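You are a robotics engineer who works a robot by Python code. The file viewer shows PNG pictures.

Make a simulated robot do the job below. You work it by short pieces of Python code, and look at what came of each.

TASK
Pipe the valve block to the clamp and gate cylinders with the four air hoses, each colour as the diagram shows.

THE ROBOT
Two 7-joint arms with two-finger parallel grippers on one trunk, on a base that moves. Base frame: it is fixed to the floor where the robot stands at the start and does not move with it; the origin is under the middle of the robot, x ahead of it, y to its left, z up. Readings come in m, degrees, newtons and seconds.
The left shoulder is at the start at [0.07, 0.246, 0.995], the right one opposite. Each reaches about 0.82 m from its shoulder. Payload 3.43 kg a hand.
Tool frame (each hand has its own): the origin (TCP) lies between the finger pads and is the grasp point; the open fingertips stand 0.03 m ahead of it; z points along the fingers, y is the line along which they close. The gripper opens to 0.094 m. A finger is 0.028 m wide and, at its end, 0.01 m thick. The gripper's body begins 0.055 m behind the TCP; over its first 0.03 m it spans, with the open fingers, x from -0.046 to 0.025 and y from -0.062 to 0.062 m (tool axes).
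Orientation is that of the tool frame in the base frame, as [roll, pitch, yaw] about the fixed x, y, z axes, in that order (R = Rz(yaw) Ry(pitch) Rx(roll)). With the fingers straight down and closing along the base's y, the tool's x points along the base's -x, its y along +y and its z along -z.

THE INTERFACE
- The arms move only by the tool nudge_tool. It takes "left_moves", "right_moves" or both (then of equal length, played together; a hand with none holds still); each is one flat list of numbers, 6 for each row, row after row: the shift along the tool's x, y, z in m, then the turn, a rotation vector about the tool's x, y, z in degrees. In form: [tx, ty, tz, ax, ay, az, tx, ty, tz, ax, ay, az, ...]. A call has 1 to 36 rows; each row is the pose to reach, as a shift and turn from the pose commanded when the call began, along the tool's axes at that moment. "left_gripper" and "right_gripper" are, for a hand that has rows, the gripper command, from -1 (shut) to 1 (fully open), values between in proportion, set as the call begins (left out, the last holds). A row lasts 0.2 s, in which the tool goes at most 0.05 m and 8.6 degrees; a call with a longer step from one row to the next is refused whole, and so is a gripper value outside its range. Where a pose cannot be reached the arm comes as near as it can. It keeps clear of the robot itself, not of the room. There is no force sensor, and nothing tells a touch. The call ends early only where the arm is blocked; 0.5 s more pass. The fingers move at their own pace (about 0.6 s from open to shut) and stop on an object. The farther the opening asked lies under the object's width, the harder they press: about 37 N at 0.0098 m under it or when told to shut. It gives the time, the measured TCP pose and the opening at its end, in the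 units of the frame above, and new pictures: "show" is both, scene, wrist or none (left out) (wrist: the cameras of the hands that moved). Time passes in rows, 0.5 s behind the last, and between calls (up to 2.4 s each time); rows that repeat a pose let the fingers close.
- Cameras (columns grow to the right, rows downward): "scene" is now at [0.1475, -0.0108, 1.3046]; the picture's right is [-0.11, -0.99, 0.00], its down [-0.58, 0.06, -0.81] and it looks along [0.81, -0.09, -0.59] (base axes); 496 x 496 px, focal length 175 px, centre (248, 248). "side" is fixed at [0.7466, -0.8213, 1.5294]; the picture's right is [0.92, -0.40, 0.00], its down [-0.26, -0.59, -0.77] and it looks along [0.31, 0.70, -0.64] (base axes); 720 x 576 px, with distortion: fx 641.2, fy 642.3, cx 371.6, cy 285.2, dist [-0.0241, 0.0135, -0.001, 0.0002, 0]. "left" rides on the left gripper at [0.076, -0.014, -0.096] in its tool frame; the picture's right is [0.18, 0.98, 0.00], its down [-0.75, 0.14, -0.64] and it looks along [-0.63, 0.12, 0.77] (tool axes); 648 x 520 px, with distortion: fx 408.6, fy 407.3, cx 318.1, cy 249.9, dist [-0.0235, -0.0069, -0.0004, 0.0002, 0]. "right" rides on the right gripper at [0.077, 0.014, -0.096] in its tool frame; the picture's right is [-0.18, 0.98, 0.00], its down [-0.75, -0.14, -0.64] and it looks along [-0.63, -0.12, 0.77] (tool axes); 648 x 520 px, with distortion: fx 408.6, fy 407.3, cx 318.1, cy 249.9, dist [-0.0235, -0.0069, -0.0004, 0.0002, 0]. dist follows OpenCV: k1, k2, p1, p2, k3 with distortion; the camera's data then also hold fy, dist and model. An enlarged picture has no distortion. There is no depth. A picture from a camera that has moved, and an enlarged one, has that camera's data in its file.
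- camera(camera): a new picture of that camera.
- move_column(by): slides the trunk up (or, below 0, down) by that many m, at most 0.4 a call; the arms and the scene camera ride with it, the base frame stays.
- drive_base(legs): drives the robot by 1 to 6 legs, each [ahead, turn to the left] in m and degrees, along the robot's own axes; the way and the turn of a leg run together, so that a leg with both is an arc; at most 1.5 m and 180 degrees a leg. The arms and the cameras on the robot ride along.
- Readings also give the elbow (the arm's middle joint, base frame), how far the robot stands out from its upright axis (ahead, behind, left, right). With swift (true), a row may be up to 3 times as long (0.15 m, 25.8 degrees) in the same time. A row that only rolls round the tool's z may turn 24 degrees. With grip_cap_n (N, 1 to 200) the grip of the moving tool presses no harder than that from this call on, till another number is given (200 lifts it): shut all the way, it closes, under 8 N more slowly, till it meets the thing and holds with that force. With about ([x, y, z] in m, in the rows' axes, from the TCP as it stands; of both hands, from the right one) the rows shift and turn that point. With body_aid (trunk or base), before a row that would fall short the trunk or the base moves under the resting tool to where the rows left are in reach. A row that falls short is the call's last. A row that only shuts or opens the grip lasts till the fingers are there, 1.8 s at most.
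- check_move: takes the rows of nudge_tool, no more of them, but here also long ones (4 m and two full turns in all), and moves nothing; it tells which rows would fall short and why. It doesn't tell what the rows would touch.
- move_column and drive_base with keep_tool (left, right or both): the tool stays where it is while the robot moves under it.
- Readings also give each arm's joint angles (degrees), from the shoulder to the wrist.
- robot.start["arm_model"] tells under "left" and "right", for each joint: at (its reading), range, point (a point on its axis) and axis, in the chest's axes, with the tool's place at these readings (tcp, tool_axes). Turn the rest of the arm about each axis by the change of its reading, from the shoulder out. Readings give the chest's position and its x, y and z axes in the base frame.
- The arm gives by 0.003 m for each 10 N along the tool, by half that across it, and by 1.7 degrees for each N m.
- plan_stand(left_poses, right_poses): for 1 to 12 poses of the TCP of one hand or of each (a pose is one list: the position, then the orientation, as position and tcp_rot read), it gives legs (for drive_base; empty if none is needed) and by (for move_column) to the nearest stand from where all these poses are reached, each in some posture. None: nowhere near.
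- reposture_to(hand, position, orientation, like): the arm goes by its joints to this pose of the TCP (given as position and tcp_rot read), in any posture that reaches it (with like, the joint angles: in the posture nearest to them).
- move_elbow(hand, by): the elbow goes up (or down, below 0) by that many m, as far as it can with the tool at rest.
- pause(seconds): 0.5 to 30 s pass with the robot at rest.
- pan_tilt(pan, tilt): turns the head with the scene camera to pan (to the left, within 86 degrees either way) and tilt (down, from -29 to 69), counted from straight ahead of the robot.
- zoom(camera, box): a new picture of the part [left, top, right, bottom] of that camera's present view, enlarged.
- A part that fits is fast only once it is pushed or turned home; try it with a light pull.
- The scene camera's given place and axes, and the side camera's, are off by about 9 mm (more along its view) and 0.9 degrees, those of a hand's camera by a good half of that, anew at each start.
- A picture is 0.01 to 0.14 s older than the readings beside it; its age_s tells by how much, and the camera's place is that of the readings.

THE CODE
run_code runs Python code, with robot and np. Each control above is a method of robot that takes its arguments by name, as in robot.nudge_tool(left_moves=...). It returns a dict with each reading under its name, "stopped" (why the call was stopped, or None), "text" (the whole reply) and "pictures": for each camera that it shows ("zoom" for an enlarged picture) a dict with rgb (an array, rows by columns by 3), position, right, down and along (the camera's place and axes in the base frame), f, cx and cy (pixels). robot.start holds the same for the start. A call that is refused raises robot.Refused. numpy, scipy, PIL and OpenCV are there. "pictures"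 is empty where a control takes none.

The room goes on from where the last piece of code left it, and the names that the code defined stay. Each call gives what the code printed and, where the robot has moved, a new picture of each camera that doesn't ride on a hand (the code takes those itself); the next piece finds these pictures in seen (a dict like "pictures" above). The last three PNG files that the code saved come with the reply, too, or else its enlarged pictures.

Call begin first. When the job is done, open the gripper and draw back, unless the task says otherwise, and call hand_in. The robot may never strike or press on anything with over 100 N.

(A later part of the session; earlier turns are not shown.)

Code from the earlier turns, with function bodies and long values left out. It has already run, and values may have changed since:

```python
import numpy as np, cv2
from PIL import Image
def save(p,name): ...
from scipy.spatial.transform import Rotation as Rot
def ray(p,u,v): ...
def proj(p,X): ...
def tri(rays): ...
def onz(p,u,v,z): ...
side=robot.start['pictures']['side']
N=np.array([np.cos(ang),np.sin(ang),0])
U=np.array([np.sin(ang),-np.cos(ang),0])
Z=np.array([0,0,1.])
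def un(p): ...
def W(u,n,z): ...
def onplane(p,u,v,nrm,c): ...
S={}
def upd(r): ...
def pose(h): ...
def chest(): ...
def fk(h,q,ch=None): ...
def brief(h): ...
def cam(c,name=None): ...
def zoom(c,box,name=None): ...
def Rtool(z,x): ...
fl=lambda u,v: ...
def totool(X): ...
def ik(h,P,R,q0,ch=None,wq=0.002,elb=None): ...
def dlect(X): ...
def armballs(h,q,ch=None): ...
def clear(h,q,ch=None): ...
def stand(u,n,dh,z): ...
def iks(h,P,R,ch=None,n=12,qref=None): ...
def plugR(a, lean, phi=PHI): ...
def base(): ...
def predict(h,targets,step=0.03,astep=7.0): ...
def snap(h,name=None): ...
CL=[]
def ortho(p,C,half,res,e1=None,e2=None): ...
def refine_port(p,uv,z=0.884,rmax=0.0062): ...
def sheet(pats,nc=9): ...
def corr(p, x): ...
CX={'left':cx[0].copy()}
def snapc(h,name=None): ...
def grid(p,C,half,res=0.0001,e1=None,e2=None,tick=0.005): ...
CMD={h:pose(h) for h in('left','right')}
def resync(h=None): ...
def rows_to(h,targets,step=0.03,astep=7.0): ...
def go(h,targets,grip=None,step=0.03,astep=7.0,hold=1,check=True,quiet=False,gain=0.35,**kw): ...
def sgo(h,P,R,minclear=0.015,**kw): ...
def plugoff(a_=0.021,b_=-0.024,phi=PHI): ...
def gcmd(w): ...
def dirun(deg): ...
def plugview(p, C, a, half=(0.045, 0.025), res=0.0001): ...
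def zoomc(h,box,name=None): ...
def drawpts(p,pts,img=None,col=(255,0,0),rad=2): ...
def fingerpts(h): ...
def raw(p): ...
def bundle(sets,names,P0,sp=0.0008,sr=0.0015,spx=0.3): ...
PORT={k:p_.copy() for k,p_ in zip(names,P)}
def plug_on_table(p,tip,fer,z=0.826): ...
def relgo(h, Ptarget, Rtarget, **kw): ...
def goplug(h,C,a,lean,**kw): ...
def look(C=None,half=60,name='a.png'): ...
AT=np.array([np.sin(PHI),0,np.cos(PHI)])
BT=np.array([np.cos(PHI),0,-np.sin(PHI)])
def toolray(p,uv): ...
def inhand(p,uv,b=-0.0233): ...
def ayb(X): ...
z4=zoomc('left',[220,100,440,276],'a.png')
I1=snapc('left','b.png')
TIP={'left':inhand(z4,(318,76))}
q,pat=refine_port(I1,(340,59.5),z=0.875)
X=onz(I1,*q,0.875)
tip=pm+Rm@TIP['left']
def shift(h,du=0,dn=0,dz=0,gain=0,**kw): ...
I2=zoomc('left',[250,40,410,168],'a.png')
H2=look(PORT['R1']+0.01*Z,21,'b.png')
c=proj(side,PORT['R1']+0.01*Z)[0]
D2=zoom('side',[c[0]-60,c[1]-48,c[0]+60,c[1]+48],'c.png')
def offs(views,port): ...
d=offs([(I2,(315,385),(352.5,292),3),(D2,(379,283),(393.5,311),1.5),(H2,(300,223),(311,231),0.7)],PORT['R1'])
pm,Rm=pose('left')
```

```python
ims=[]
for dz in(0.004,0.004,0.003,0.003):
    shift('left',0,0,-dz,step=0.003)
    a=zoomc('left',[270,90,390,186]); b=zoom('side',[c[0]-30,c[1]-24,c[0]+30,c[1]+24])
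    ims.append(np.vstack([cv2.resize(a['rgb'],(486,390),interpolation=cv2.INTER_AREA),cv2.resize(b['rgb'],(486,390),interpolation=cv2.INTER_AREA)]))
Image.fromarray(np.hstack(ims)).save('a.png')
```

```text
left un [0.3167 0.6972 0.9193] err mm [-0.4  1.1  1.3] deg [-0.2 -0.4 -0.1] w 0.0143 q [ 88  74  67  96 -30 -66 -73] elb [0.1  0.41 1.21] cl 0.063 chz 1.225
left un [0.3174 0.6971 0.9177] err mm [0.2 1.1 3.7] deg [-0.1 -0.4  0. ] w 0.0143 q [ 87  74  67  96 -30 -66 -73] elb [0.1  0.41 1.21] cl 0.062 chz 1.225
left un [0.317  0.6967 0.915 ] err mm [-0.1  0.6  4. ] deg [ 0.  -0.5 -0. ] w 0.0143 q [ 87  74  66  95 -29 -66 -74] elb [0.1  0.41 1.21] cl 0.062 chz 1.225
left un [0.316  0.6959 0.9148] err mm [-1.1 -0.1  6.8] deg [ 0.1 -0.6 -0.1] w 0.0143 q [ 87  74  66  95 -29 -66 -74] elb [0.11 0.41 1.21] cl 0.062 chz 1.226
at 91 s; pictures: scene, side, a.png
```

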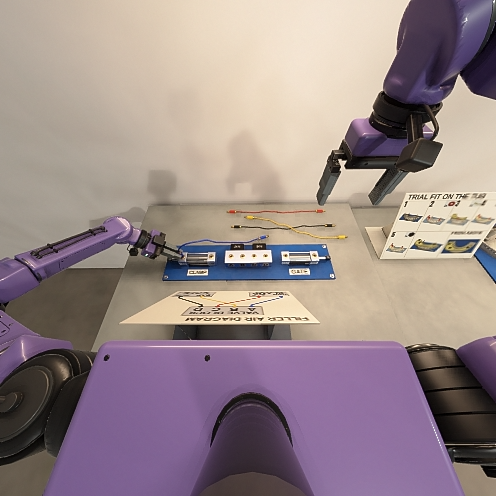

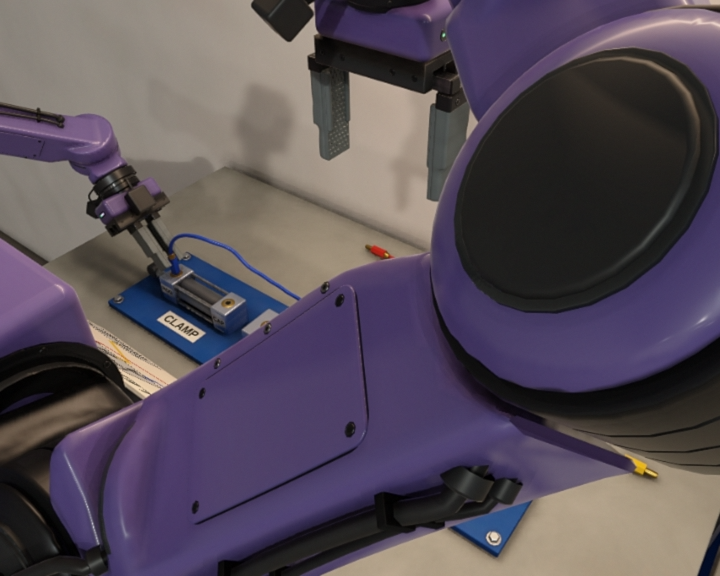

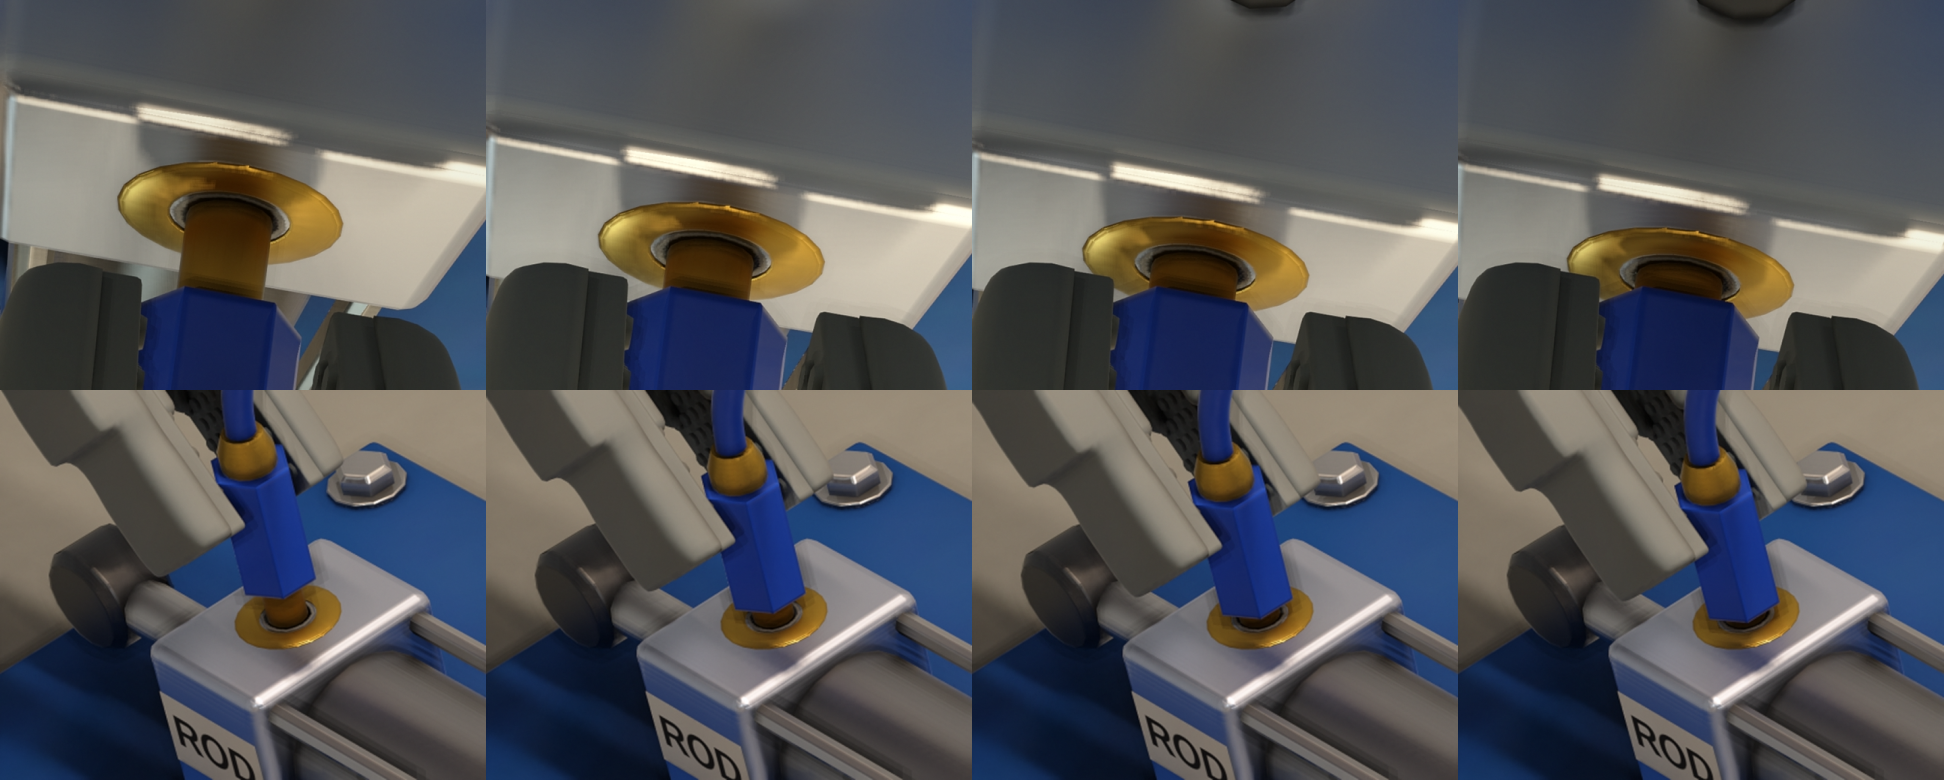

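```python
ims=[]
for dz in(0.002,0.002,0.002):
    shift('left',0,0,-dz,step=0.003)
    a=zoomc('left',[270,90,390,186]); b=zoom('side',[c[0]-30,c[1]-24,c[0]+30,c[1]+24])
    ims.append(np.vstack([cv2.resize(a['rgb'],(486,390),interpolation=cv2.INTER_AREA),cv2.resize(b['rgb'],(486,390),interpolation=cv2.INTER_AREA)]))
Image.fromarray(np.hstack(ims)).save('a.png')
```

```text
left un [0.3172 0.6963 0.9117] err mm [0.1 0.2 5.7] deg [-0.  -0.6 -0.1] w 0.0143 q [ 86  74  66  95 -29 -65 -75] elb [0.11 0.41 1.21] cl 0.062 chz 1.226
left un [0.3172 0.6959 0.9099] err mm [ 0.1 -0.2  5.9] deg [ 0.1 -0.6 -0.1] w 0.0143 q [ 86  73  66  95 -29 -65 -75] elb [0.11 0.41 1.21] cl 0.062 chz 1.226
left un [0.3172 0.6958 0.9098] err mm [ 0.1 -0.2  7.8] deg [ 0.1 -0.7 -0.1] w 0.0143 q [ 86  73  66  94 -29 -65 -75] elb [0.1  0.41 1.21] cl 0.062 chz 1.226
at 93 s; pictures: scene, side, a.png
```

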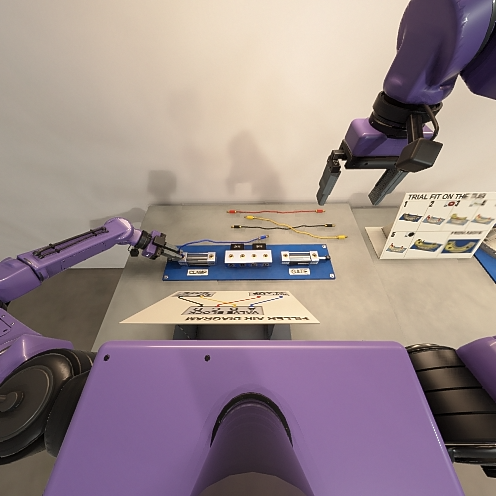

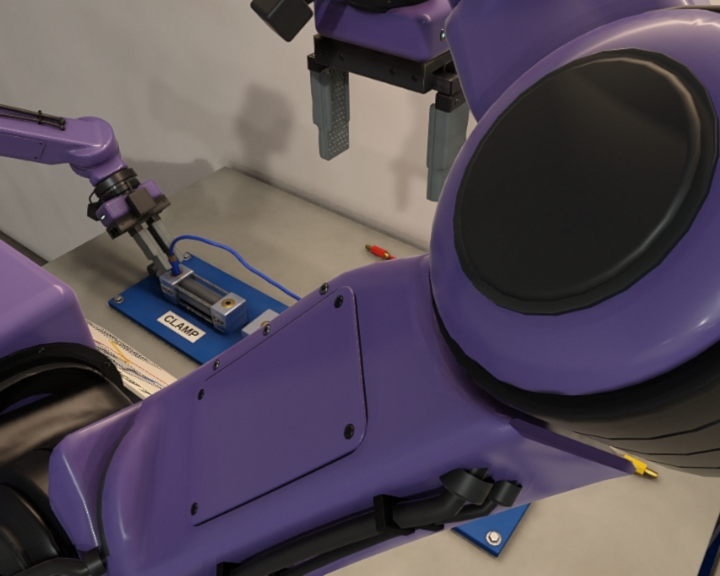

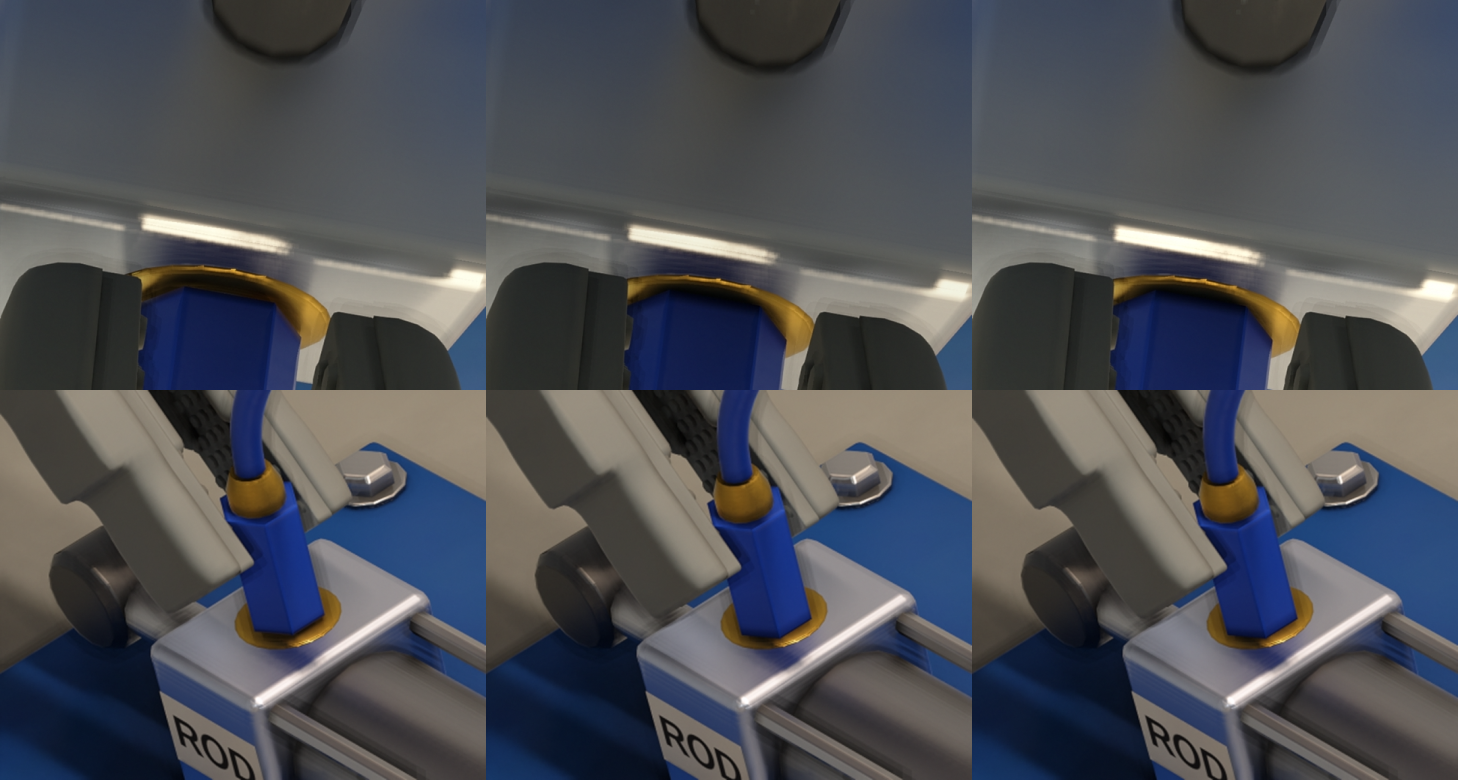

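```python
ims=[]
def pair():
    a=zoomc('left',[270,90,390,186]); b=zoom('side',[c[0]-30,c[1]-24,c[0]+30,c[1]+24])
    ims.append(np.vstack([cv2.resize(a['rgb'],(486,390),interpolation=cv2.INTER_AREA),cv2.resize(b['rgb'],(486,390),interpolation=cv2.INTER_AREA)]))
shift('left',0,0,0.0075,step=0.003); pair()
shift('left',0,0,0.0025,step=0.003); pair()
shift('left',0,0,-0.0025,step=0.003); pair()
shift('left',0,0,0,grip=gcmd(0.034),hold=3); pair()
Image.fromarray(np.hstack(ims)).save('a.png')
```

```text
left un [0.3174 0.696  0.9099] err mm [ 0.3 -0.1  0.4] deg [-0.1 -0.4 -0.1] w 0.0143 q [ 87  74  66  95 -29 -65 -74] elb [0.11 0.41 1.21] cl 0.060 chz 1.225
left un [0.3177 0.696  0.9101] err mm [ 0.5 -0.  -1.9] deg [-0.1 -0.   0. ] w 0.0143 q [ 87  74  66  96 -30 -65 -74] elb [0.11 0.41 1.21] cl 0.061 chz 1.226
left un [0.3176 0.6959 0.9101] err mm [ 0.5 -0.1  0.6] deg [-0.  -0.1 -0. ] w 0.0143 q [ 87  74  66  96 -30 -65 -74] elb [0.11 0.41 1.21] cl 0.061 chz 1.226
left un [0.3168 0.6962 0.9096] err mm [-0.3  0.1  0.1] deg [-0.  -0.1 -0. ] w 0.0344 q [ 87  74  66  95 -30 -65 -74] elb [0.11 0.41 1.21] cl 0.062 chz 1.227
at 96 s; pictures: scene, side, a.png
```

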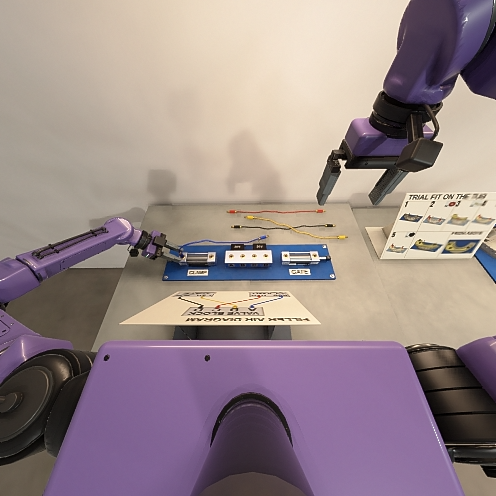

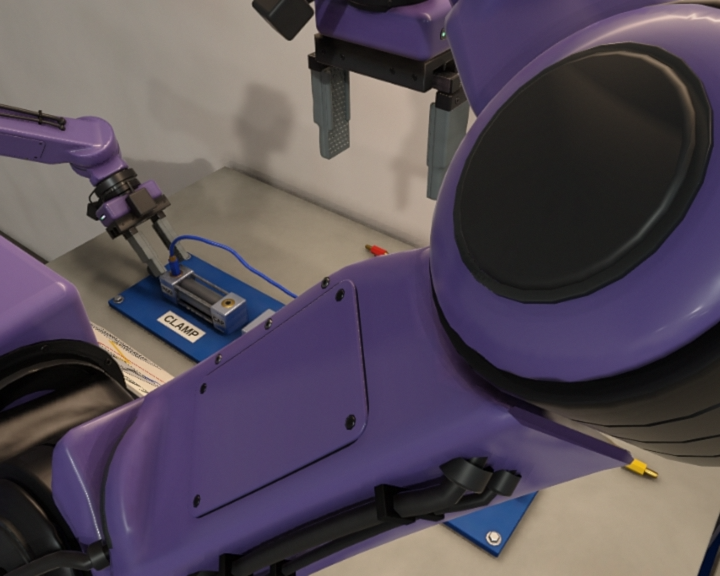

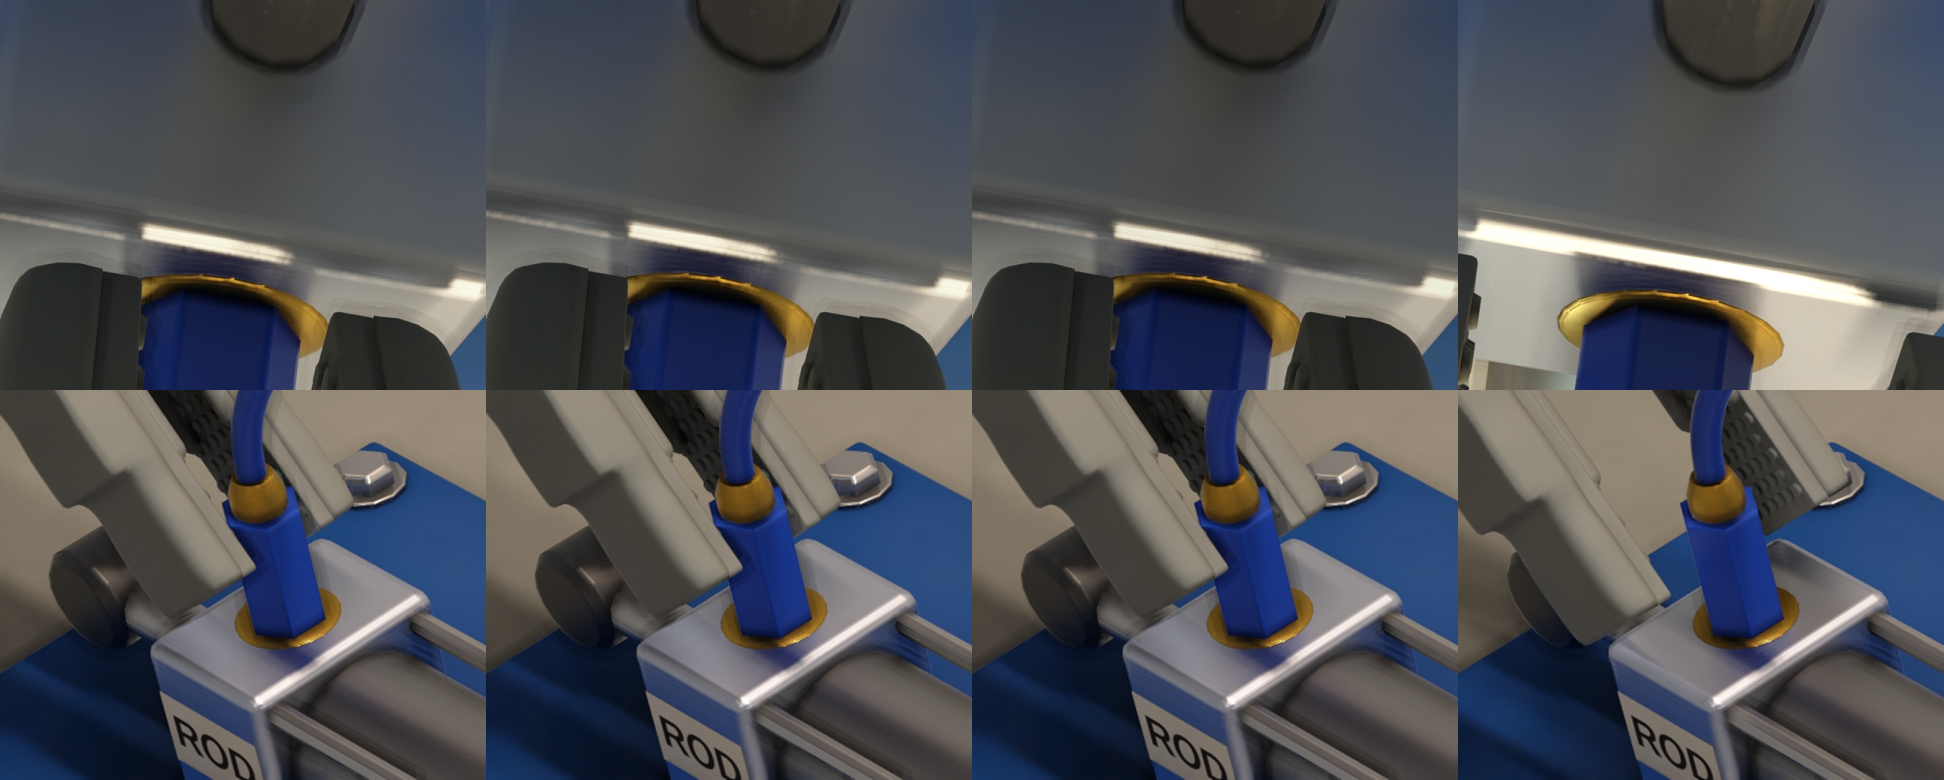

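```python
def back(h,d,**kw):
    pc,Rc=CMD[h]; return sgo(h,pc-Rc[:,2]*d,Rc,**kw)
back('left',0.06,step=0.015)
shift('left',0,0,0.09,gain=0.2)
H=look(W(0.58,0.80,0.85),62,'a.png')
```

```text
left un [0.2794 0.6966 0.9559] err mm [0.9 0.6 0.5] deg [-0.  -0.1 -0. ] w 0.0344 q [ 93  79  67  95 -27 -76 -70] elb [0.1  0.39 1.22] cl 0.068 chz 1.227
left un [0.278  0.6966 1.0444] err mm [-0.7  0.3 -1.2] deg [ 0.1 -0.1 -0. ] w 0.0344 q [103  83  70  99 -23 -88 -56] elb [0.09 0.37 1.23] cl 0.072 chz 1.227
at 99 s; pictures: scene, side, a.png
```

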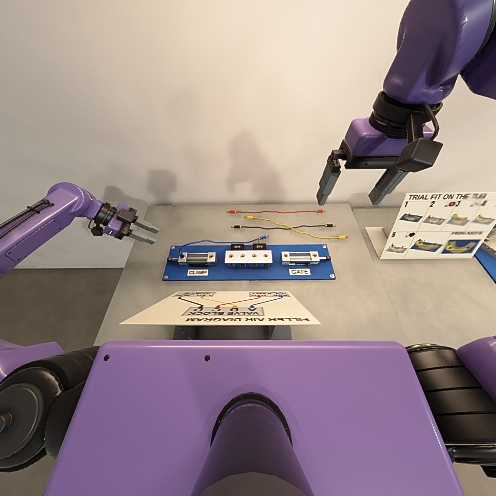

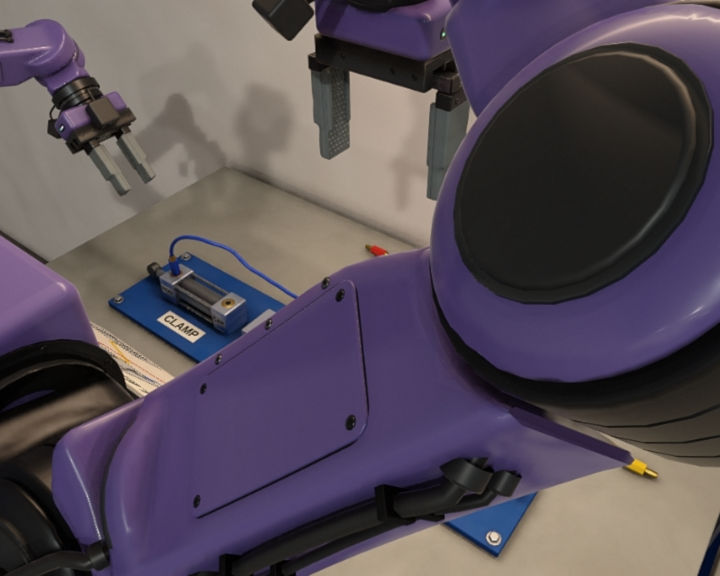

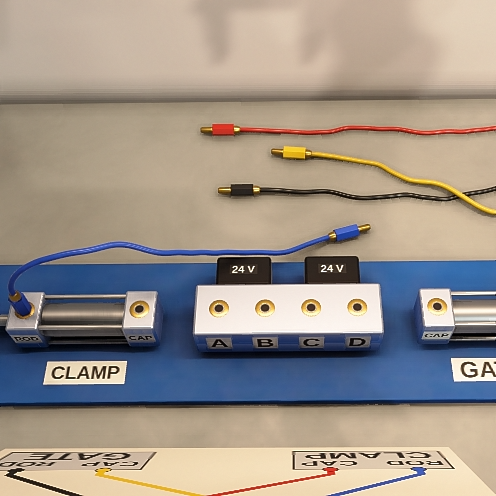

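```python
Hc=np.mean([un(PORT[k]-onz(H,*uv,0.875)) for k,uv in[('K1',(139,308)),('A',(218,308)),('B',(265,308)),('C',(311,308)),('D',(357,307))]],0); print('head bias',Hc)
for uv in[(371,226),(329,238)]: print(un(onz(H,*uv,0.827))+Hc)
CLc=[corr(c,CX['left']) for c in CL]
for a,b in[((284,40),(376,226)),((405,47),(380,264)),((279,92),(336,221))]:
    pass
X,res=tri([ray(CLc[8],1508-1296,667-520),ray(CLc[2],405,47),ray(CLc[0],363,304)]); print('coil1 back right',un(X),res)
X,res=tri([ray(CLc[8],1576-1296,674-520),ray(CLc[2],284,34),ray(CLc[0],380,255)]); print('coil1 back left',un(X),res)
ch=chest()
q0=np.array(S['left_joint angles'])
def show(h,P,R,n=14,tag=''):
    o=iks(h,P,R,None,n); print(tag,len(o))
    seen_=[]
    for c_,q in o:
        if all(np.abs(q-s).max()>40 for s in seen_): seen_.append(q); print('   cl %.3f'%c_,q.round())
R=plugR(dirun(18),Z); show('left',W(0.675,0.83,0.827)-R@plugoff(),R,tag='pick')
for ang_ in(0,30,60,90):
    R=plugR(-Z,dirun(ang_)); show('left',PORT['A']+0.014*Z-R@plugoff(),R,tag='A lean %d'%ang_)
```

```text
head bias [-0.0102 -0.0112 -0.0001]
[0.7136 0.8359 0.8269]
[0.6632 0.8187 0.8269]
coil1 back right [0.5939 0.7652 0.8709] [0.0023 0.0014 0.0022]
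coil1 back left [0.5378 0.7608 0.8738] [0.0013 0.0009 0.0017]
pick 12
   cl 0.040 [  98.  -11.   10.   66. -107.   40. -145.]
   cl 0.035 [ 95.  -1.  24.  66.  72. -30.  57.]
   cl 0.022 [ 86.  12.  47.  66.  18. -20.  84.]
   cl -0.009 [ 69.  20.  78.  66. 117.  27. -64.]
   cl -0.010 [ 69.  20.  79.  66. -50. -28. 130.]
   cl -0.045 [ 48.  18. 113.  66.  75.  46. -61.]
   cl -0.063 [ 34.   7. 142.  66. -99. -65. 144.]
A lean 0 7
   cl 0.025 [  86.    0.   65.   75.  -49. -131. -146.]
   cl 0.025 [ 86.   0.  66.  75.  35. 131. -62.]
A lean 30 8
   cl 0.036 [  94.  -10.   45.   57.  -20. -119. -144.]
   cl 0.033 [ 92.  -8.  49.  57.  73. 122. -45.]
   cl 0.011 [ 79.  -1.  75.  57.  30. 146. -59.]
   cl -0.000 [  72.   -0.   86.   57.  -33. -160. -111.]
A lean 60 9
   cl 0.034 [  94.  -12.   32.   45.    6. -118. -133.]
   cl 0.028 [ 89.  -6.  48.  45.  86. 125. -32.]
   cl 0.007 [ 76.   0.  80.  45.  40. 146. -41.]
   cl 0.006 [  76.    1.   82.   45.  -24. -147. -103.]
A lean 90 11
   cl 0.038 [  96.   -3.   31.   50.   16. -109. -120.]
   cl 0.022 [ 85.   7.  63.  50.  88. 120.  -5.]
   cl 0.004 [  74.   10.   86.   50.  -22. -134.  -89.]
   cl -0.004 [ 70.  10.  96.  50.  44. 141. -13.]
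at 99 s; pictures: none, as the robot has not moved
```

```python
for uv in[(32,330),(619,392)]:
    o,d_=toolray(CLc[0],uv); print('rail',o+d_*(-0.055-o[2])/d_[2])
def path(h,wps,label=''):
    c,e,q=predict(h,wps); print(label,'cl %.3f err %.4f'%(c,e),q.round()); return c,e,q
Cb=W(0.684,0.826,0.827); Rp=plugR(dirun(5),Z); Pp=Cb-Rp@plugoff()
w1=(W(0.40,0.74,1.10),Rtool(W(0.3,0,-1),-U)); w2=(W(0.46,0.75,1.10),Rtool(W(0.3,0,-1),-N)); w3=(W(0.56,0.79,1.05),Rtool(W(0.3,0,-1),U)); w4=(Pp+0.08*Z,Rp)
path('left',[w1,w2,w3,w4],'via -N'); path('left',[w1,w2,w3,w4,(Pp,Rp)],'via -N')
Ri=plugR(-Z,dirun(40)); Pi=PORT['A']+0.014*Z-Ri@plugoff()
Rm_=plugR(-Z,U)
path('left',[w1,w2,w3,w4,(Pp,Rp),(Pp+0.1*Z,Rp),(W(0.58,0.70,1.05),Rm_),(Pi+0.05*Z,Ri),(Pi,Ri)],'to A')
```

```text
rail [ 0.0243 -0.047  -0.055 ]
rail [ 0.0258  0.0446 -0.055 ]
via -N cl 0.028 err 0.0002 [ 88.  17.  61.  66. -11. -39. 110.]
via -N cl 0.002 err 0.0002 [ 76.  12.  64.  53. -10. -41. 102.]
to A cl 0.002 err 0.0817 [115. -19.  11.  73.  15. -78. 168.]
at 99 s; pictures: none, as the robot has not moved
```

```python
def sim(h,q,wps,verbose=True):
    q=np.array(q,float); p0,R0,_,_=fk(h,q); keep=CMD[h]
    for P,R in wps:
        CMD[h]=(p0,R0); rows=rows_to(h,[(P,R)],0.02,5); cl=[];es=[]
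        for r_ in rows:
            q,e=ik(h,p0+R0@r_[:3],R0@Rot.from_rotvec(np.radians(r_[3:])).as_matrix(),q); cl.append(clear(h,q)); es.append(e)
        p0,R0=P,R
        if verbose: print('  cl %.3f err %.4f'%(min(cl),max(es)),q.round(),'elb',un(fk(h,q)[2][3]).round(2))
    CMD[h]=keep; return q
def jpath(h,q0,q1):
    out=[]
    for s in np.linspace(0,1,21):
        q=np.array(q0)*(1-s)+np.array(q1)*s; B=armballs(h,q); out.append((clear(h,q),(B[:,2]-B[:,3]).min(),(B[:,:3]@N+B[:,3]).max()))
    out=np.array(out); print('  jpath lect %.3f minz %.3f maxn %.3f'%(out[:,0].min(),out[:,1].min(),out[:,2].max()))
qh,e=ik('left',W(0.58,0.78,1.06),plugR(W(1,0.09,-0.4),Z),[110,-5,15,75,-90,60,-140]); print(qh.round(),e,clear('left',qh))
sim('left',qh,[(Pp+0.08*Z,Rp),(Pp,Rp),(Pp+0.1*Z,Rp),(W(0.60,0.72,1.05),Rm_),(Pi+0.05*Z,Ri),(Pi,Ri)])
jpath('left',S['left_joint angles'],qh)
```

```text
[ 141.  -19.    1.   91. -141.   62. -124.] 4.4151085340130665e-06 0.07761316851331129
  cl 0.055 err 0.0000 [ 108.  -11.   10.   66. -128.   53. -137.] elb [0.44 0.58 1.28]
  cl 0.030 err 0.0000 [  93.  -12.    8.   53. -129.   52. -139.] elb [0.44 0.59 1.21]
  cl 0.037 err 0.0000 [ 111.  -11.   10.   69. -128.   54. -136.] elb [0.44 0.58 1.3 ]
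  cl 0.063 err 0.1802 [ 157.  -19.   14.  111. -160.   41. -111.] elb [0.48 0.43 1.47]
  cl 0.078 err 0.1814 [ 135.  -19.    6.  102. -160.   49.  -67.] elb [0.47 0.52 1.4 ]
  cl 0.073 err 0.1571 [ 127.  -19.    4.   97. -160.   46.  -66.] elb [0.47 0.54 1.37]
  jpath lect 0.065 minz 0.976 maxn 0.913
at 99 s; pictures: none, as the robot has not moved
```

```python
qh,e=ik('left',Pp+0.08*Z,Rp,[108,-5,18,68,60,-45,55]); print(qh.round(),e,clear('left',qh))
for la in(-60,-40,-20):
    Ri=plugR(-Z,dirun(la)); Pi=PORT['A']+0.014*Z-Ri@plugoff(); print('lean',la)
    q1=sim('left',qh,[(Pp,Rp),(Pp+0.1*Z,Rp),(Pi+0.08*Z,Ri),(Pi,Ri)])
    show('left',Pi,Ri,tag='all')
```

```text
[106.  -5.  19.  66.  66. -47.  73.] 8.341762471518058e-05 0.053240893618744636
lean -60
  cl 0.029 err 0.0000 [ 91.  -6.  17.  53.  65. -48.  71.] elb [0.42 0.59 1.21]
  cl 0.035 err 0.0000 [109.  -4.  19.  69.  66. -48.  75.] elb [0.41 0.58 1.29]
  cl 0.060 err 0.0001 [145. -19.  36. 119. -72. -52. 159.] elb [0.49 0.48 1.43]
  cl 0.038 err 0.0071 [126. -19.  32. 111. -82. -58. 168.] elb [0.49 0.53 1.37]
all 7
   cl 0.033 [122. -14.  35. 112.  57.  66. -43.]
   cl 0.033 [ 94.  14.  57. 112.  17. 106. -75.]
   cl -0.007 [  70.   24.   79.  112. -103. -128.  168.]
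lean -40
  cl 0.029 err 0.0000 [ 91.  -6.  17.  53.  65. -48.  71.] elb [0.42 0.59 1.21]
  cl 0.035 err 0.0000 [109.  -4.  19.  69.  66. -48.  75.] elb [0.41 0.58 1.29]
  cl 0.061 err 0.0001 [137. -19.  38. 107. -52. -68. 164.] elb [0.49 0.5  1.41]
  cl 0.071 err 0.0125 [122. -19.  34. 100. -60. -69. 168.] elb [0.49 0.54 1.35]
all 9
   cl 0.066 [120. -19.  35. 101.  77.  72. -45.]
   cl 0.027 [ 88.  10.  64. 101.  18. 121. -75.]
   cl -0.001 [  73.   15.   78.  101.  -82. -139. -168.]
lean -20
  cl 0.029 err 0.0000 [ 91.  -6.  17.  53.  65. -48.  71.] elb [0.42 0.59 1.21]
  cl 0.035 err 0.0000 [109.  -4.  19.  69.  66. -48.  75.] elb [0.41 0.58 1.29]
  cl 0.061 err 0.0111 [132. -19.  36.  95. -33. -80. 168.] elb [0.49 0.52 1.39]
  cl 0.067 err 0.0257 [118. -19.  32.  88. -41. -76. 168.] elb [0.49 0.55 1.33]
all 9
   cl 0.057 [108. -11.  42.  88.  70.  94. -49.]
   cl 0.050 [ 102.   -6.   48.   88.  -57. -103. -168.]
   cl 0.017 [ 82.   7.  71.  88.  15. 135. -75.]
   cl -0.007 [  70.    9.   84.   88.  -64. -155. -145.]
at 99 s; pictures: none, as the robot has not moved
```

```python
def jtrace(h,q0,q1,anchor=None):
    for s in np.linspace(0,1,9):
        q=np.array(q0)*(1-s)+np.array(q1)*s; p,R,_,_=fk(h,q); C=p+R@plugoff()
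        print('  plug',un(C).round(3),'a',un(R@AT).round(2),'lean',un(R@BT).round(2),'cl %.3f'%clear(h,q),'d %.3f'%(np.linalg.norm(C-anchor) if anchor is not None else 0))
qa,e=ik('left',Pp+0.12*Z-0.08*U-0.03*N,Rp,[109,-4,19,69,66,-48,75]); print(qa.round(),e)
Ri=plugR(-Z,dirun(10)); Pi=PORT['A']+0.014*Z-Ri@plugoff()
qb,e=ik('left',Pi+0.09*Z,Ri,[108,-11,42,78,70,104,-49]); print(qb.round(),e,clear('left',qb))
jtrace('left',qa,qb,PORT['R1']+0.04*Z)
sim('left',qb,[(Pi,Ri)])
qh,e=ik('left',Pp+0.12*Z-0.04*U-0.02*N,Rp,[109,-4,19,69,66,-48,75]); jpath('left',S['left_joint angles'],qh); jtrace('left',S['left_joint angles'],qh)
```

```text
[118.   7.  17.  85.  66. -48.  66.] 5.13731117495952e-06
[113.  -9.  47.  76.  81. 116. -53.] 0.00012514292967648674 0.0628179162777204
  plug [0.604 0.796 0.947] a [ 1.    0.09 -0.  ] lean [-0. -0.  1.] cl 0.067 d 0.284
  plug [0.614 0.849 0.942] a [ 0.97  0.23 -0.08] lean [ 0.13 -0.21  0.97] cl 0.067 d 0.315
  plug [0.61  0.887 0.94 ] a [ 0.91  0.36 -0.19] lean [ 0.32 -0.33  0.89] cl 0.066 d 0.332
  plug [0.594 0.905 0.939] a [ 0.81  0.48 -0.34] lean [ 0.53 -0.35  0.77] cl 0.066 d 0.331
  plug [0.573 0.902 0.939] a [ 0.66  0.56 -0.5 ] lean [ 0.72 -0.29  0.63] cl 0.065 d 0.313
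  plug [0.553 0.877 0.94 ] a [ 0.48  0.56 -0.68] lean [ 0.87 -0.17  0.47] cl 0.064 d 0.281
  plug [0.538 0.831 0.945] a [ 0.28  0.47 -0.84] lean [ 0.95 -0.03  0.3 ] cl 0.064 d 0.242
  plug [0.534 0.77  0.957] a [ 0.11  0.28 -0.95] lean [0.99 0.09 0.14] cl 0.063 d 0.212
  plug [0.543 0.698 0.979] a [-0.  0. -1.] lean [ 0.98  0.17 -0.  ] cl 0.063 d 0.212
  cl 0.045 err 0.0000 [100. -12.  43.  68.  78. 109. -48.] elb [0.46 0.58 1.25]
  jpath lect 0.060 minz 0.939 maxn 0.872
  plug [0.302 0.697 1.025] a [ 0.  0. -1.] lean [-1. -0. -0.] cl 0.072 d 0.000
  plug [0.376 0.709 1.03 ] a [ 0.16 -0.3  -0.94] lean [-0.97 -0.2  -0.1 ] cl 0.067 d 0.000
  plug [0.441 0.717 1.032] a [ 0.3  -0.56 -0.77] lean [-0.91 -0.41 -0.05] cl 0.063 d 0.000
  plug [0.496 0.726 1.029] a [ 0.42 -0.74 -0.52] lean [-0.82 -0.56  0.14] cl 0.061 d 0.000
  plug [0.542 0.735 1.018] a [ 0.56 -0.79 -0.26] lean [-0.68 -0.62  0.4 ] cl 0.060 d 0.000
  plug [0.579 0.747 1.002] a [ 0.71 -0.7  -0.05] lean [-0.5  -0.56  0.66] cl 0.060 d 0.000
  plug [0.608 0.763 0.982] a [ 0.87 -0.5   0.06] lean [-0.3  -0.41  0.86] cl 0.062 d 0.000
  plug [0.629 0.782 0.963] a [ 0.97 -0.22  0.07] lean [-0.12 -0.21  0.97] cl 0.063 d 0.000
  plug [0.644 0.806 0.947] a [ 1.    0.09 -0.  ] lean [ 0. -0.  1.] cl 0.065 d 0.000
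at 99 s; pictures: none, as the robot has not moved
```

```python
def repo(h,P,R,like):
    r=upd(robot.reposture_to(hand=h,position=[float(x) for x in P],orientation=Rot.from_matrix(R).as_euler('xyz',degrees=True).tolist(),like=[float(x) for x in like]))
    pm,Rm=pose(h); e=pm-P; er=Rot.from_matrix(Rm@R.T).as_rotvec()
    CMD[h]=(P+0.3*e,R) if np.linalg.norm(e)<0.005 and not r['stopped'] else (pm,Rm)
    print(h,'repo un',un(pm),'err mm',(un(e)*1000).round(1),'deg',np.degrees(un(er)).round(1),'w',S[h+'_gripper_width'],'q',np.round(S[h+'_joint angles']).astype(int),'elb',un(S[h+'_elbow']).round(2),'cl %.3f'%clear(h,S[h+'_joint angles']),'t',S['t'],r['stopped'])
    return r
repo('left',Pp+0.12*Z-0.04*U-0.02*N,Rp,qh)
sgo('left',Pp+0.05*Z,Rp,gain=0.2)
B5=snapc('left','b.png')
Image.fromarray(plugview(B5,Cb,dirun(18))).save('a.png')
```

```text
left repo un [0.6227 0.8053 0.9705] err mm [-0.3  1.1 -0.5] deg [-0.1 -0.   0.2] w 0.0344 q [116   2  19  80  66 -47  69] elb [0.37 0.58 1.33] cl 0.067 t 101.9 None
left un [0.6637 0.8258 0.901 ] err mm [0.7 1.7 0. ] deg [-0.1  0.1 -0.1] w 0.0344 q [100  -5  19  61  64 -47  73] elb [0.41 0.59 1.25] cl 0.046 chz 1.229
at 103 s; pictures: scene, side, b.png, a.png
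```

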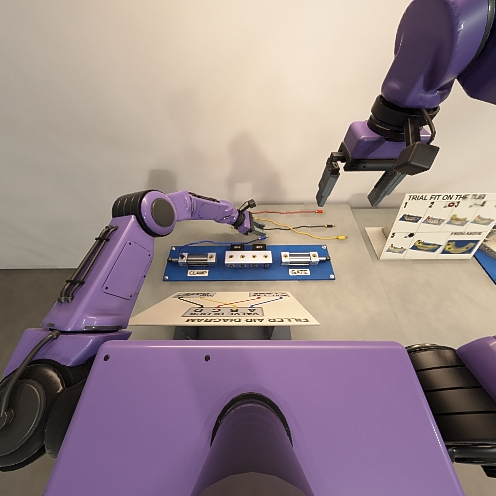

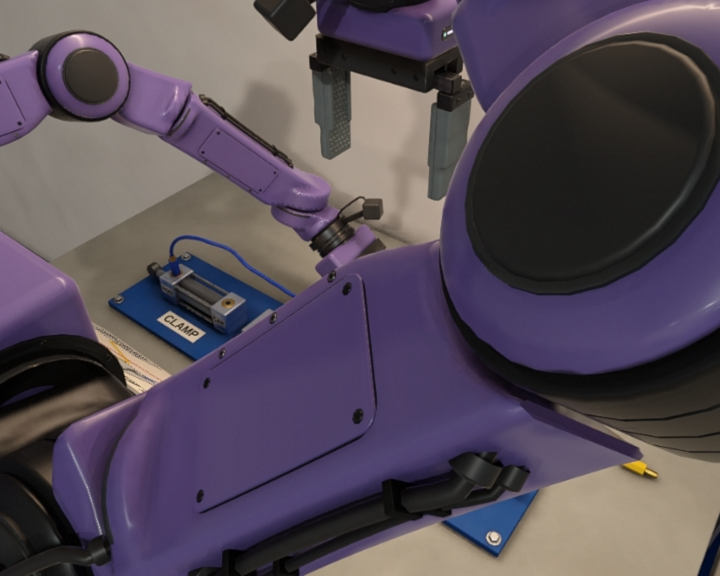

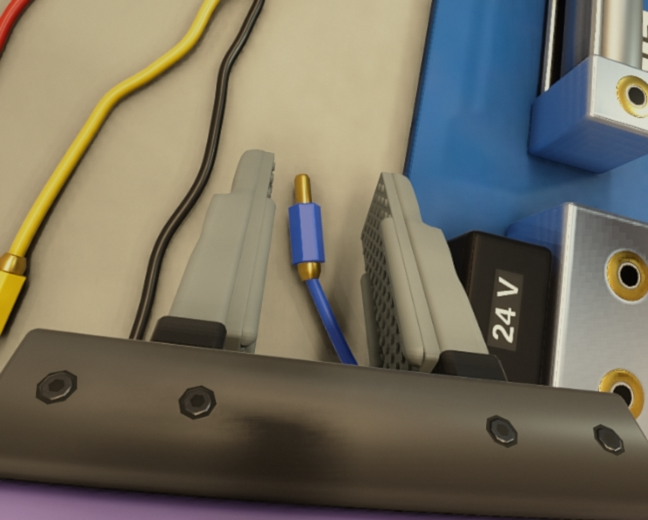

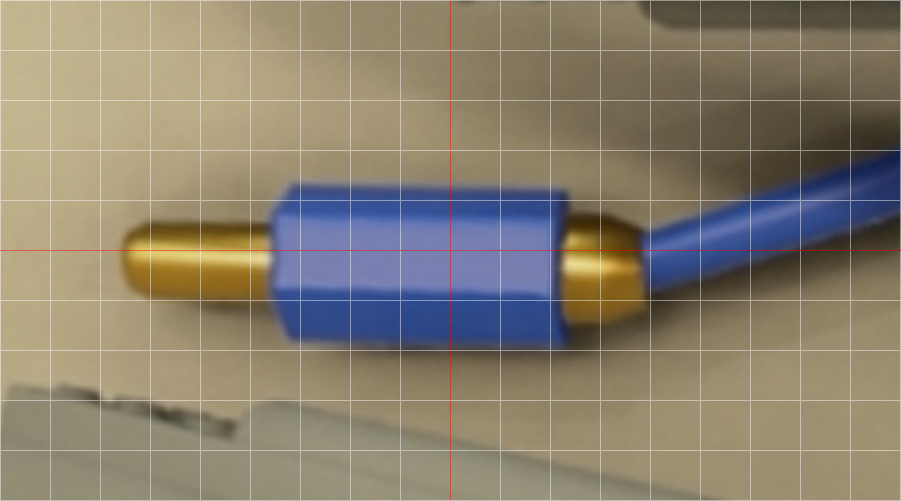

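```python
def pv2w(C,a,x,y,half=(0.045,0.025),res=0.0001):
    return C+(x*res-half[0])*(-a)+(y*res-half[1])*np.cross(-a,Z)
def plugfrom(C,a,tip,fer,**kw):
    T=pv2w(C,a,*tip,**kw); F=pv2w(C,a,*fer,**kw); a2=(T-F); L=np.linalg.norm(a2); a2/=L
    Cn=(T+F)/2-a2*0.0046; print('plug',un(Cn),'dir %.1f'%np.degrees(np.arctan2(a2@N,a2@U)),'len %.4f'%L); return Cn,a2
Cb2,ab2=plugfrom(Cb,dirun(18),(123,259),(645,268))
def boxpts(lo,hi,s=0.004):
    g=np.stack(np.meshgrid(*[np.linspace(a,b,max(2,int((b-a)/s)+1)) for a,b in zip(lo,hi)],indexing='ij'),-1).reshape(-1,3)
    return g[((np.abs(g-lo)<1e-9)|(np.abs(g-hi)<1e-9)).any(1)]
def handpts(h,w):
    s=1 if h=='right' else -1
    parts={'rail':boxpts(np.array([-0.025,-0.047,-0.072]),np.array([0.025,0.047,-0.055])),'body':boxpts(np.array([-0.026,-0.054,-0.105]),np.array([0.026,0.054,-0.072])),
     'box':boxpts(np.array([-0.046,-0.022,-0.095]),np.array([-0.025,0.022,-0.057])),'cam':boxpts(np.array([0.06,s*0.014-0.014,-0.121]),np.array([0.095,s*0.014+0.014,-0.087]))}
    f=np.vstack([boxpts(np.array([-0.014,w/2,0]),np.array([0.014,w/2+0.010,0.03]),0.002),boxpts(np.array([-0.014,w/2,-0.055]),np.array([0.014,w/2+0.016,0]))])
    parts['fing']=np.vstack([f,f*np.array([1,-1,1])]); return parts
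OBST={'coil1':((0.536,0.722,0.83),(0.596,0.765,0.873)),'coil2':((0.632,0.722,0.83),(0.692,0.766,0.873)),'block':((0.518,0.672,0.83),(0.712,0.725,0.875)),
 'cyl1':((0.32,0.675,0.83),(0.48,0.717,0.875)),'cyl2':((0.752,0.678,0.83),(0.912,0.722,0.875)),'plate':((0.257,0.612,0.82),(0.975,0.783,0.83))}
PLUGGED=['R1']
def handclear(h,P,R,w,skip=(),top=4):
    ob=dict(OBST)
    for k in PLUGGED:
        if k not in skip: c_=un(PORT[k]); ob['plug'+k]=((c_[0]-0.008,c_[1]-0.008,0.875),(c_[0]+0.008,c_[1]+0.008,0.912))
    out=[]
    for nme,pts in handpts(h,w).items():
        X=P+pts@R.T; Xu=np.stack([X@U,X@N,X[:,2]],1)
        for k,(lo,hi) in ob.items():
            d_=np.maximum(np.array(lo)-Xu,Xu-np.array(hi)); dist=np.where((d_<0).all(1),d_.max(1),np.linalg.norm(np.maximum(d_,0),axis=1)).min(); out.append((round(float(dist),4),nme,k))
        out.append((round(float(dlect(X).min()),4),nme,'lect'))
    return sorted(out)[:top]
for yaw in(5,10,17):
    R=plugR(dirun(yaw),Z); print(yaw,handclear('left',Cb2-R@plugoff(),R,0.034))
print(un(onz(B5,448,240,0.872)),un(onz(B5,473,231,0.872)))
```

```text
plug [0.6855 0.828  0.827 ] dir 17.0 len 0.0522
5 [(0.0048, 'body', 'coil1'), (0.0097, 'rail', 'coil1'), (0.014, 'fing', 'plate'), (0.0157, 'rail', 'coil2')]
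10 [(0.0076, 'body', 'coil1'), (0.0085, 'rail', 'coil1'), (0.0098, 'rail', 'coil2'), (0.0126, 'fing', 'plate')]
17 [(0.0035, 'rail', 'coil2'), (0.0069, 'box', 'coil1'), (0.0106, 'body', 'coil1'), (0.0106, 'fing', 'coil2')]
[0.6863 0.7775 0.872 ] [0.6923 0.7678 0.872 ]
at 103 s; pictures: none, as the robot has not moved
```

```python
Rp=plugR(dirun(11),Z); Pp=Cb2-Rp@(plugoff(0.021,-0.0235)+np.array([0,-0.001,0]))
relgo('left',Pp+0.012*Z,Rp,step=0.015,gain=0)
z5=zoomc('left',[220,100,440,276],'a.png')
pc,Rc=CMD['left']; print(un(pc))
```

```text
left un [0.6631 0.8221 0.864 ] err mm [-1.4  0.5  1.5] deg [-0.1 -0.1 -0. ] w 0.0344 q [ 95  -4  20  61  69 -39  65] elb [0.41 0.59 1.23] cl 0.038 chz 1.229
[0.6645 0.8217 0.8625]
at 104 s; pictures: scene, side, a.png
```

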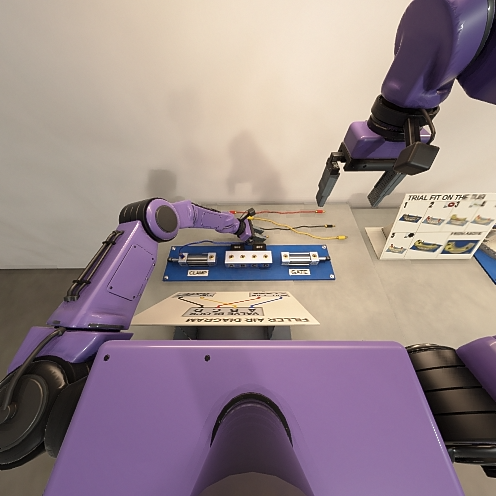

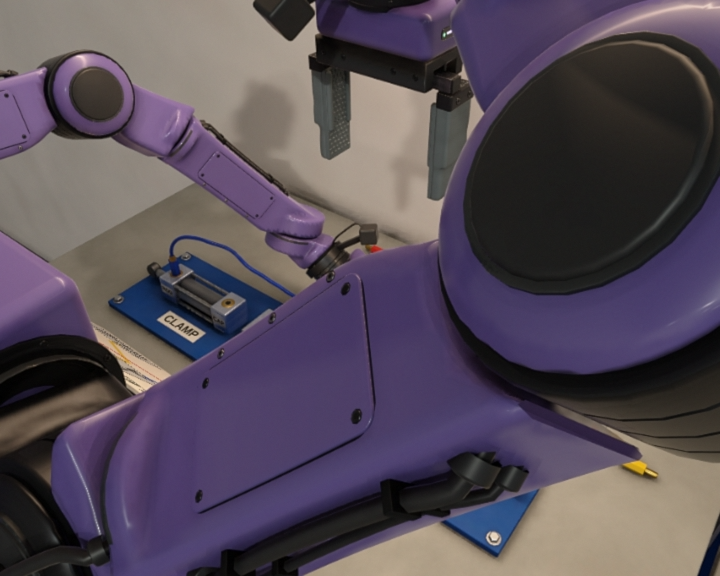

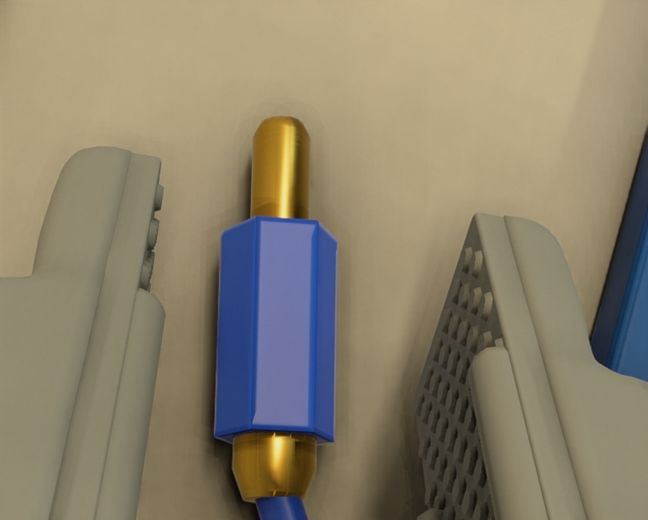

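```python
def plug_by_size(p,tip,fer,L=0.0537):
    o,d1=toolray(p,tip); o,d2=toolray(p,fer); v1=d1/(-d1@BT); v2=d2/(-d2@BT); s=L/np.linalg.norm(v1-v2)
    T=o+v1*s; F=o+v2*s; print('tip ayb',ayb(T),'fer',ayb(F)); return T,F
T,F=plug_by_size(z5,(282,116),(274,501))
pc,Rc=CMD['left']
mid=F+(T-F)*0.29   # where the pads meet the sleeve
want=0.0130*AT+np.array([0,-0.0015,0])-0.0233*BT
dlt=Rc@(mid-want); print(un(dlt))
sgo('left',pc+dlt,Rc,step=0.006,gain=0)
z5=zoomc('left',[220,100,440,276],'a.png')
```

```text
tip ayb [ 0.0551 -0.0056 -0.0392] fer [ 0.0017  0.     -0.0392]
[ 0.0041  0.001  -0.0159]
left un [0.6672 0.8233 0.8499] err mm [-1.4  0.7  3.3] deg [-0.1 -0.2 -0.1] w 0.0344 q [ 92  -5  20  58  68 -40  66] elb [0.41 0.59 1.22] cl 0.034 chz 1.230
at 105 s; pictures: scene, side, a.png
```

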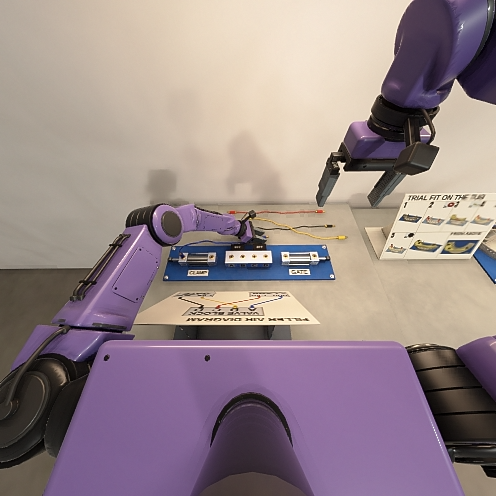

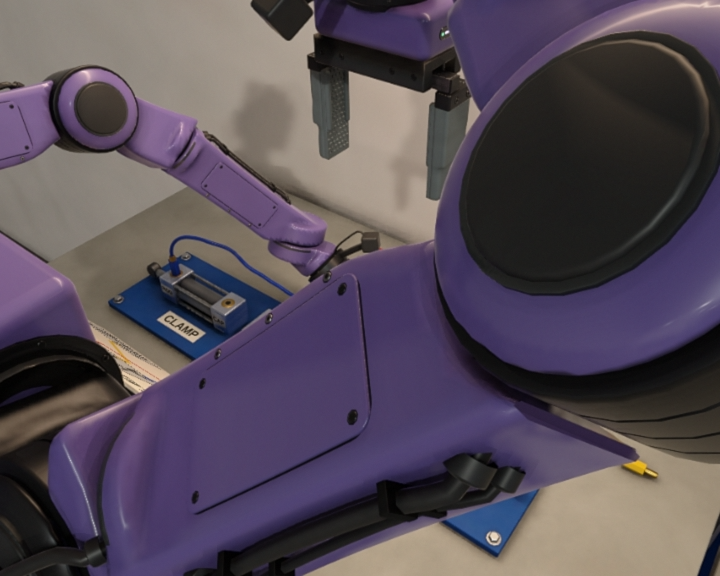

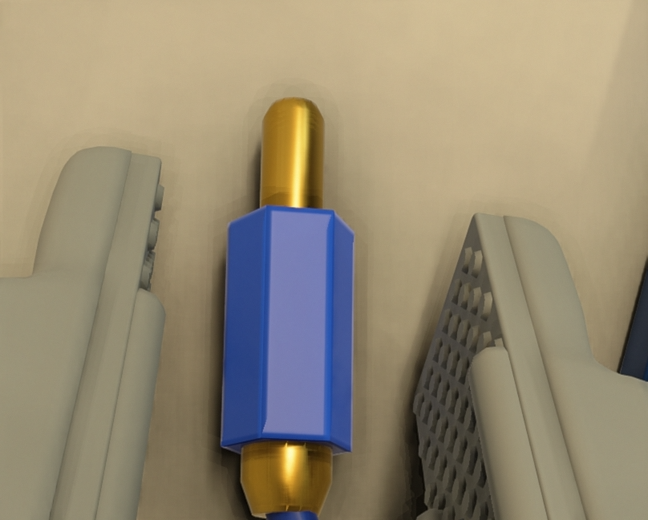

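```python
shift('left',0,0,0.0039)
pc,Rc=CMD['left']; sgo('left',pc-0.002*(Rc@AT),Rc,gain=0)
shift('left',grip=-1,hold=5)
z6=zoomc('left',[220,100,440,276],'a.png')
shift('left',-0.01,0,0.04,step=0.015)
z7=zoomc('left',[220,100,440,276],'b.png')
```

```text
left un [0.6683 0.8208 0.8502] err mm [-0.3 -1.8 -0.3] deg [-0.2 -0.1 -0.1] w 0.0344 q [ 93  -5  20  59  68 -39  66] elb [0.41 0.59 1.22] cl 0.034 chz 1.230
left un [0.6671 0.8209 0.8504] err mm [ 0.5 -1.3 -0.1] deg [-0.2 -0.1 -0.1] w 0.0344 q [ 93  -5  20  59  68 -39  65] elb [0.41 0.59 1.22] cl 0.035 chz 1.230
left un [0.6671 0.8209 0.8507] err mm [ 0.5 -1.3  0.2] deg [-0.2 -0.2 -0.2] w 0.0144 q [ 93  -5  20  59  68 -39  65] elb [0.41 0.59 1.21] cl 0.035 chz 1.230
left un [0.6571 0.8223 0.8914] err mm [0.5 0.1 0.9] deg [-0. -0.  0.] w 0.0143 q [101  -3  21  67  68 -39  66] elb [0.4  0.59 1.26] cl 0.048 chz 1.230
at 109 s; pictures: scene, side, a.png, b.png
```

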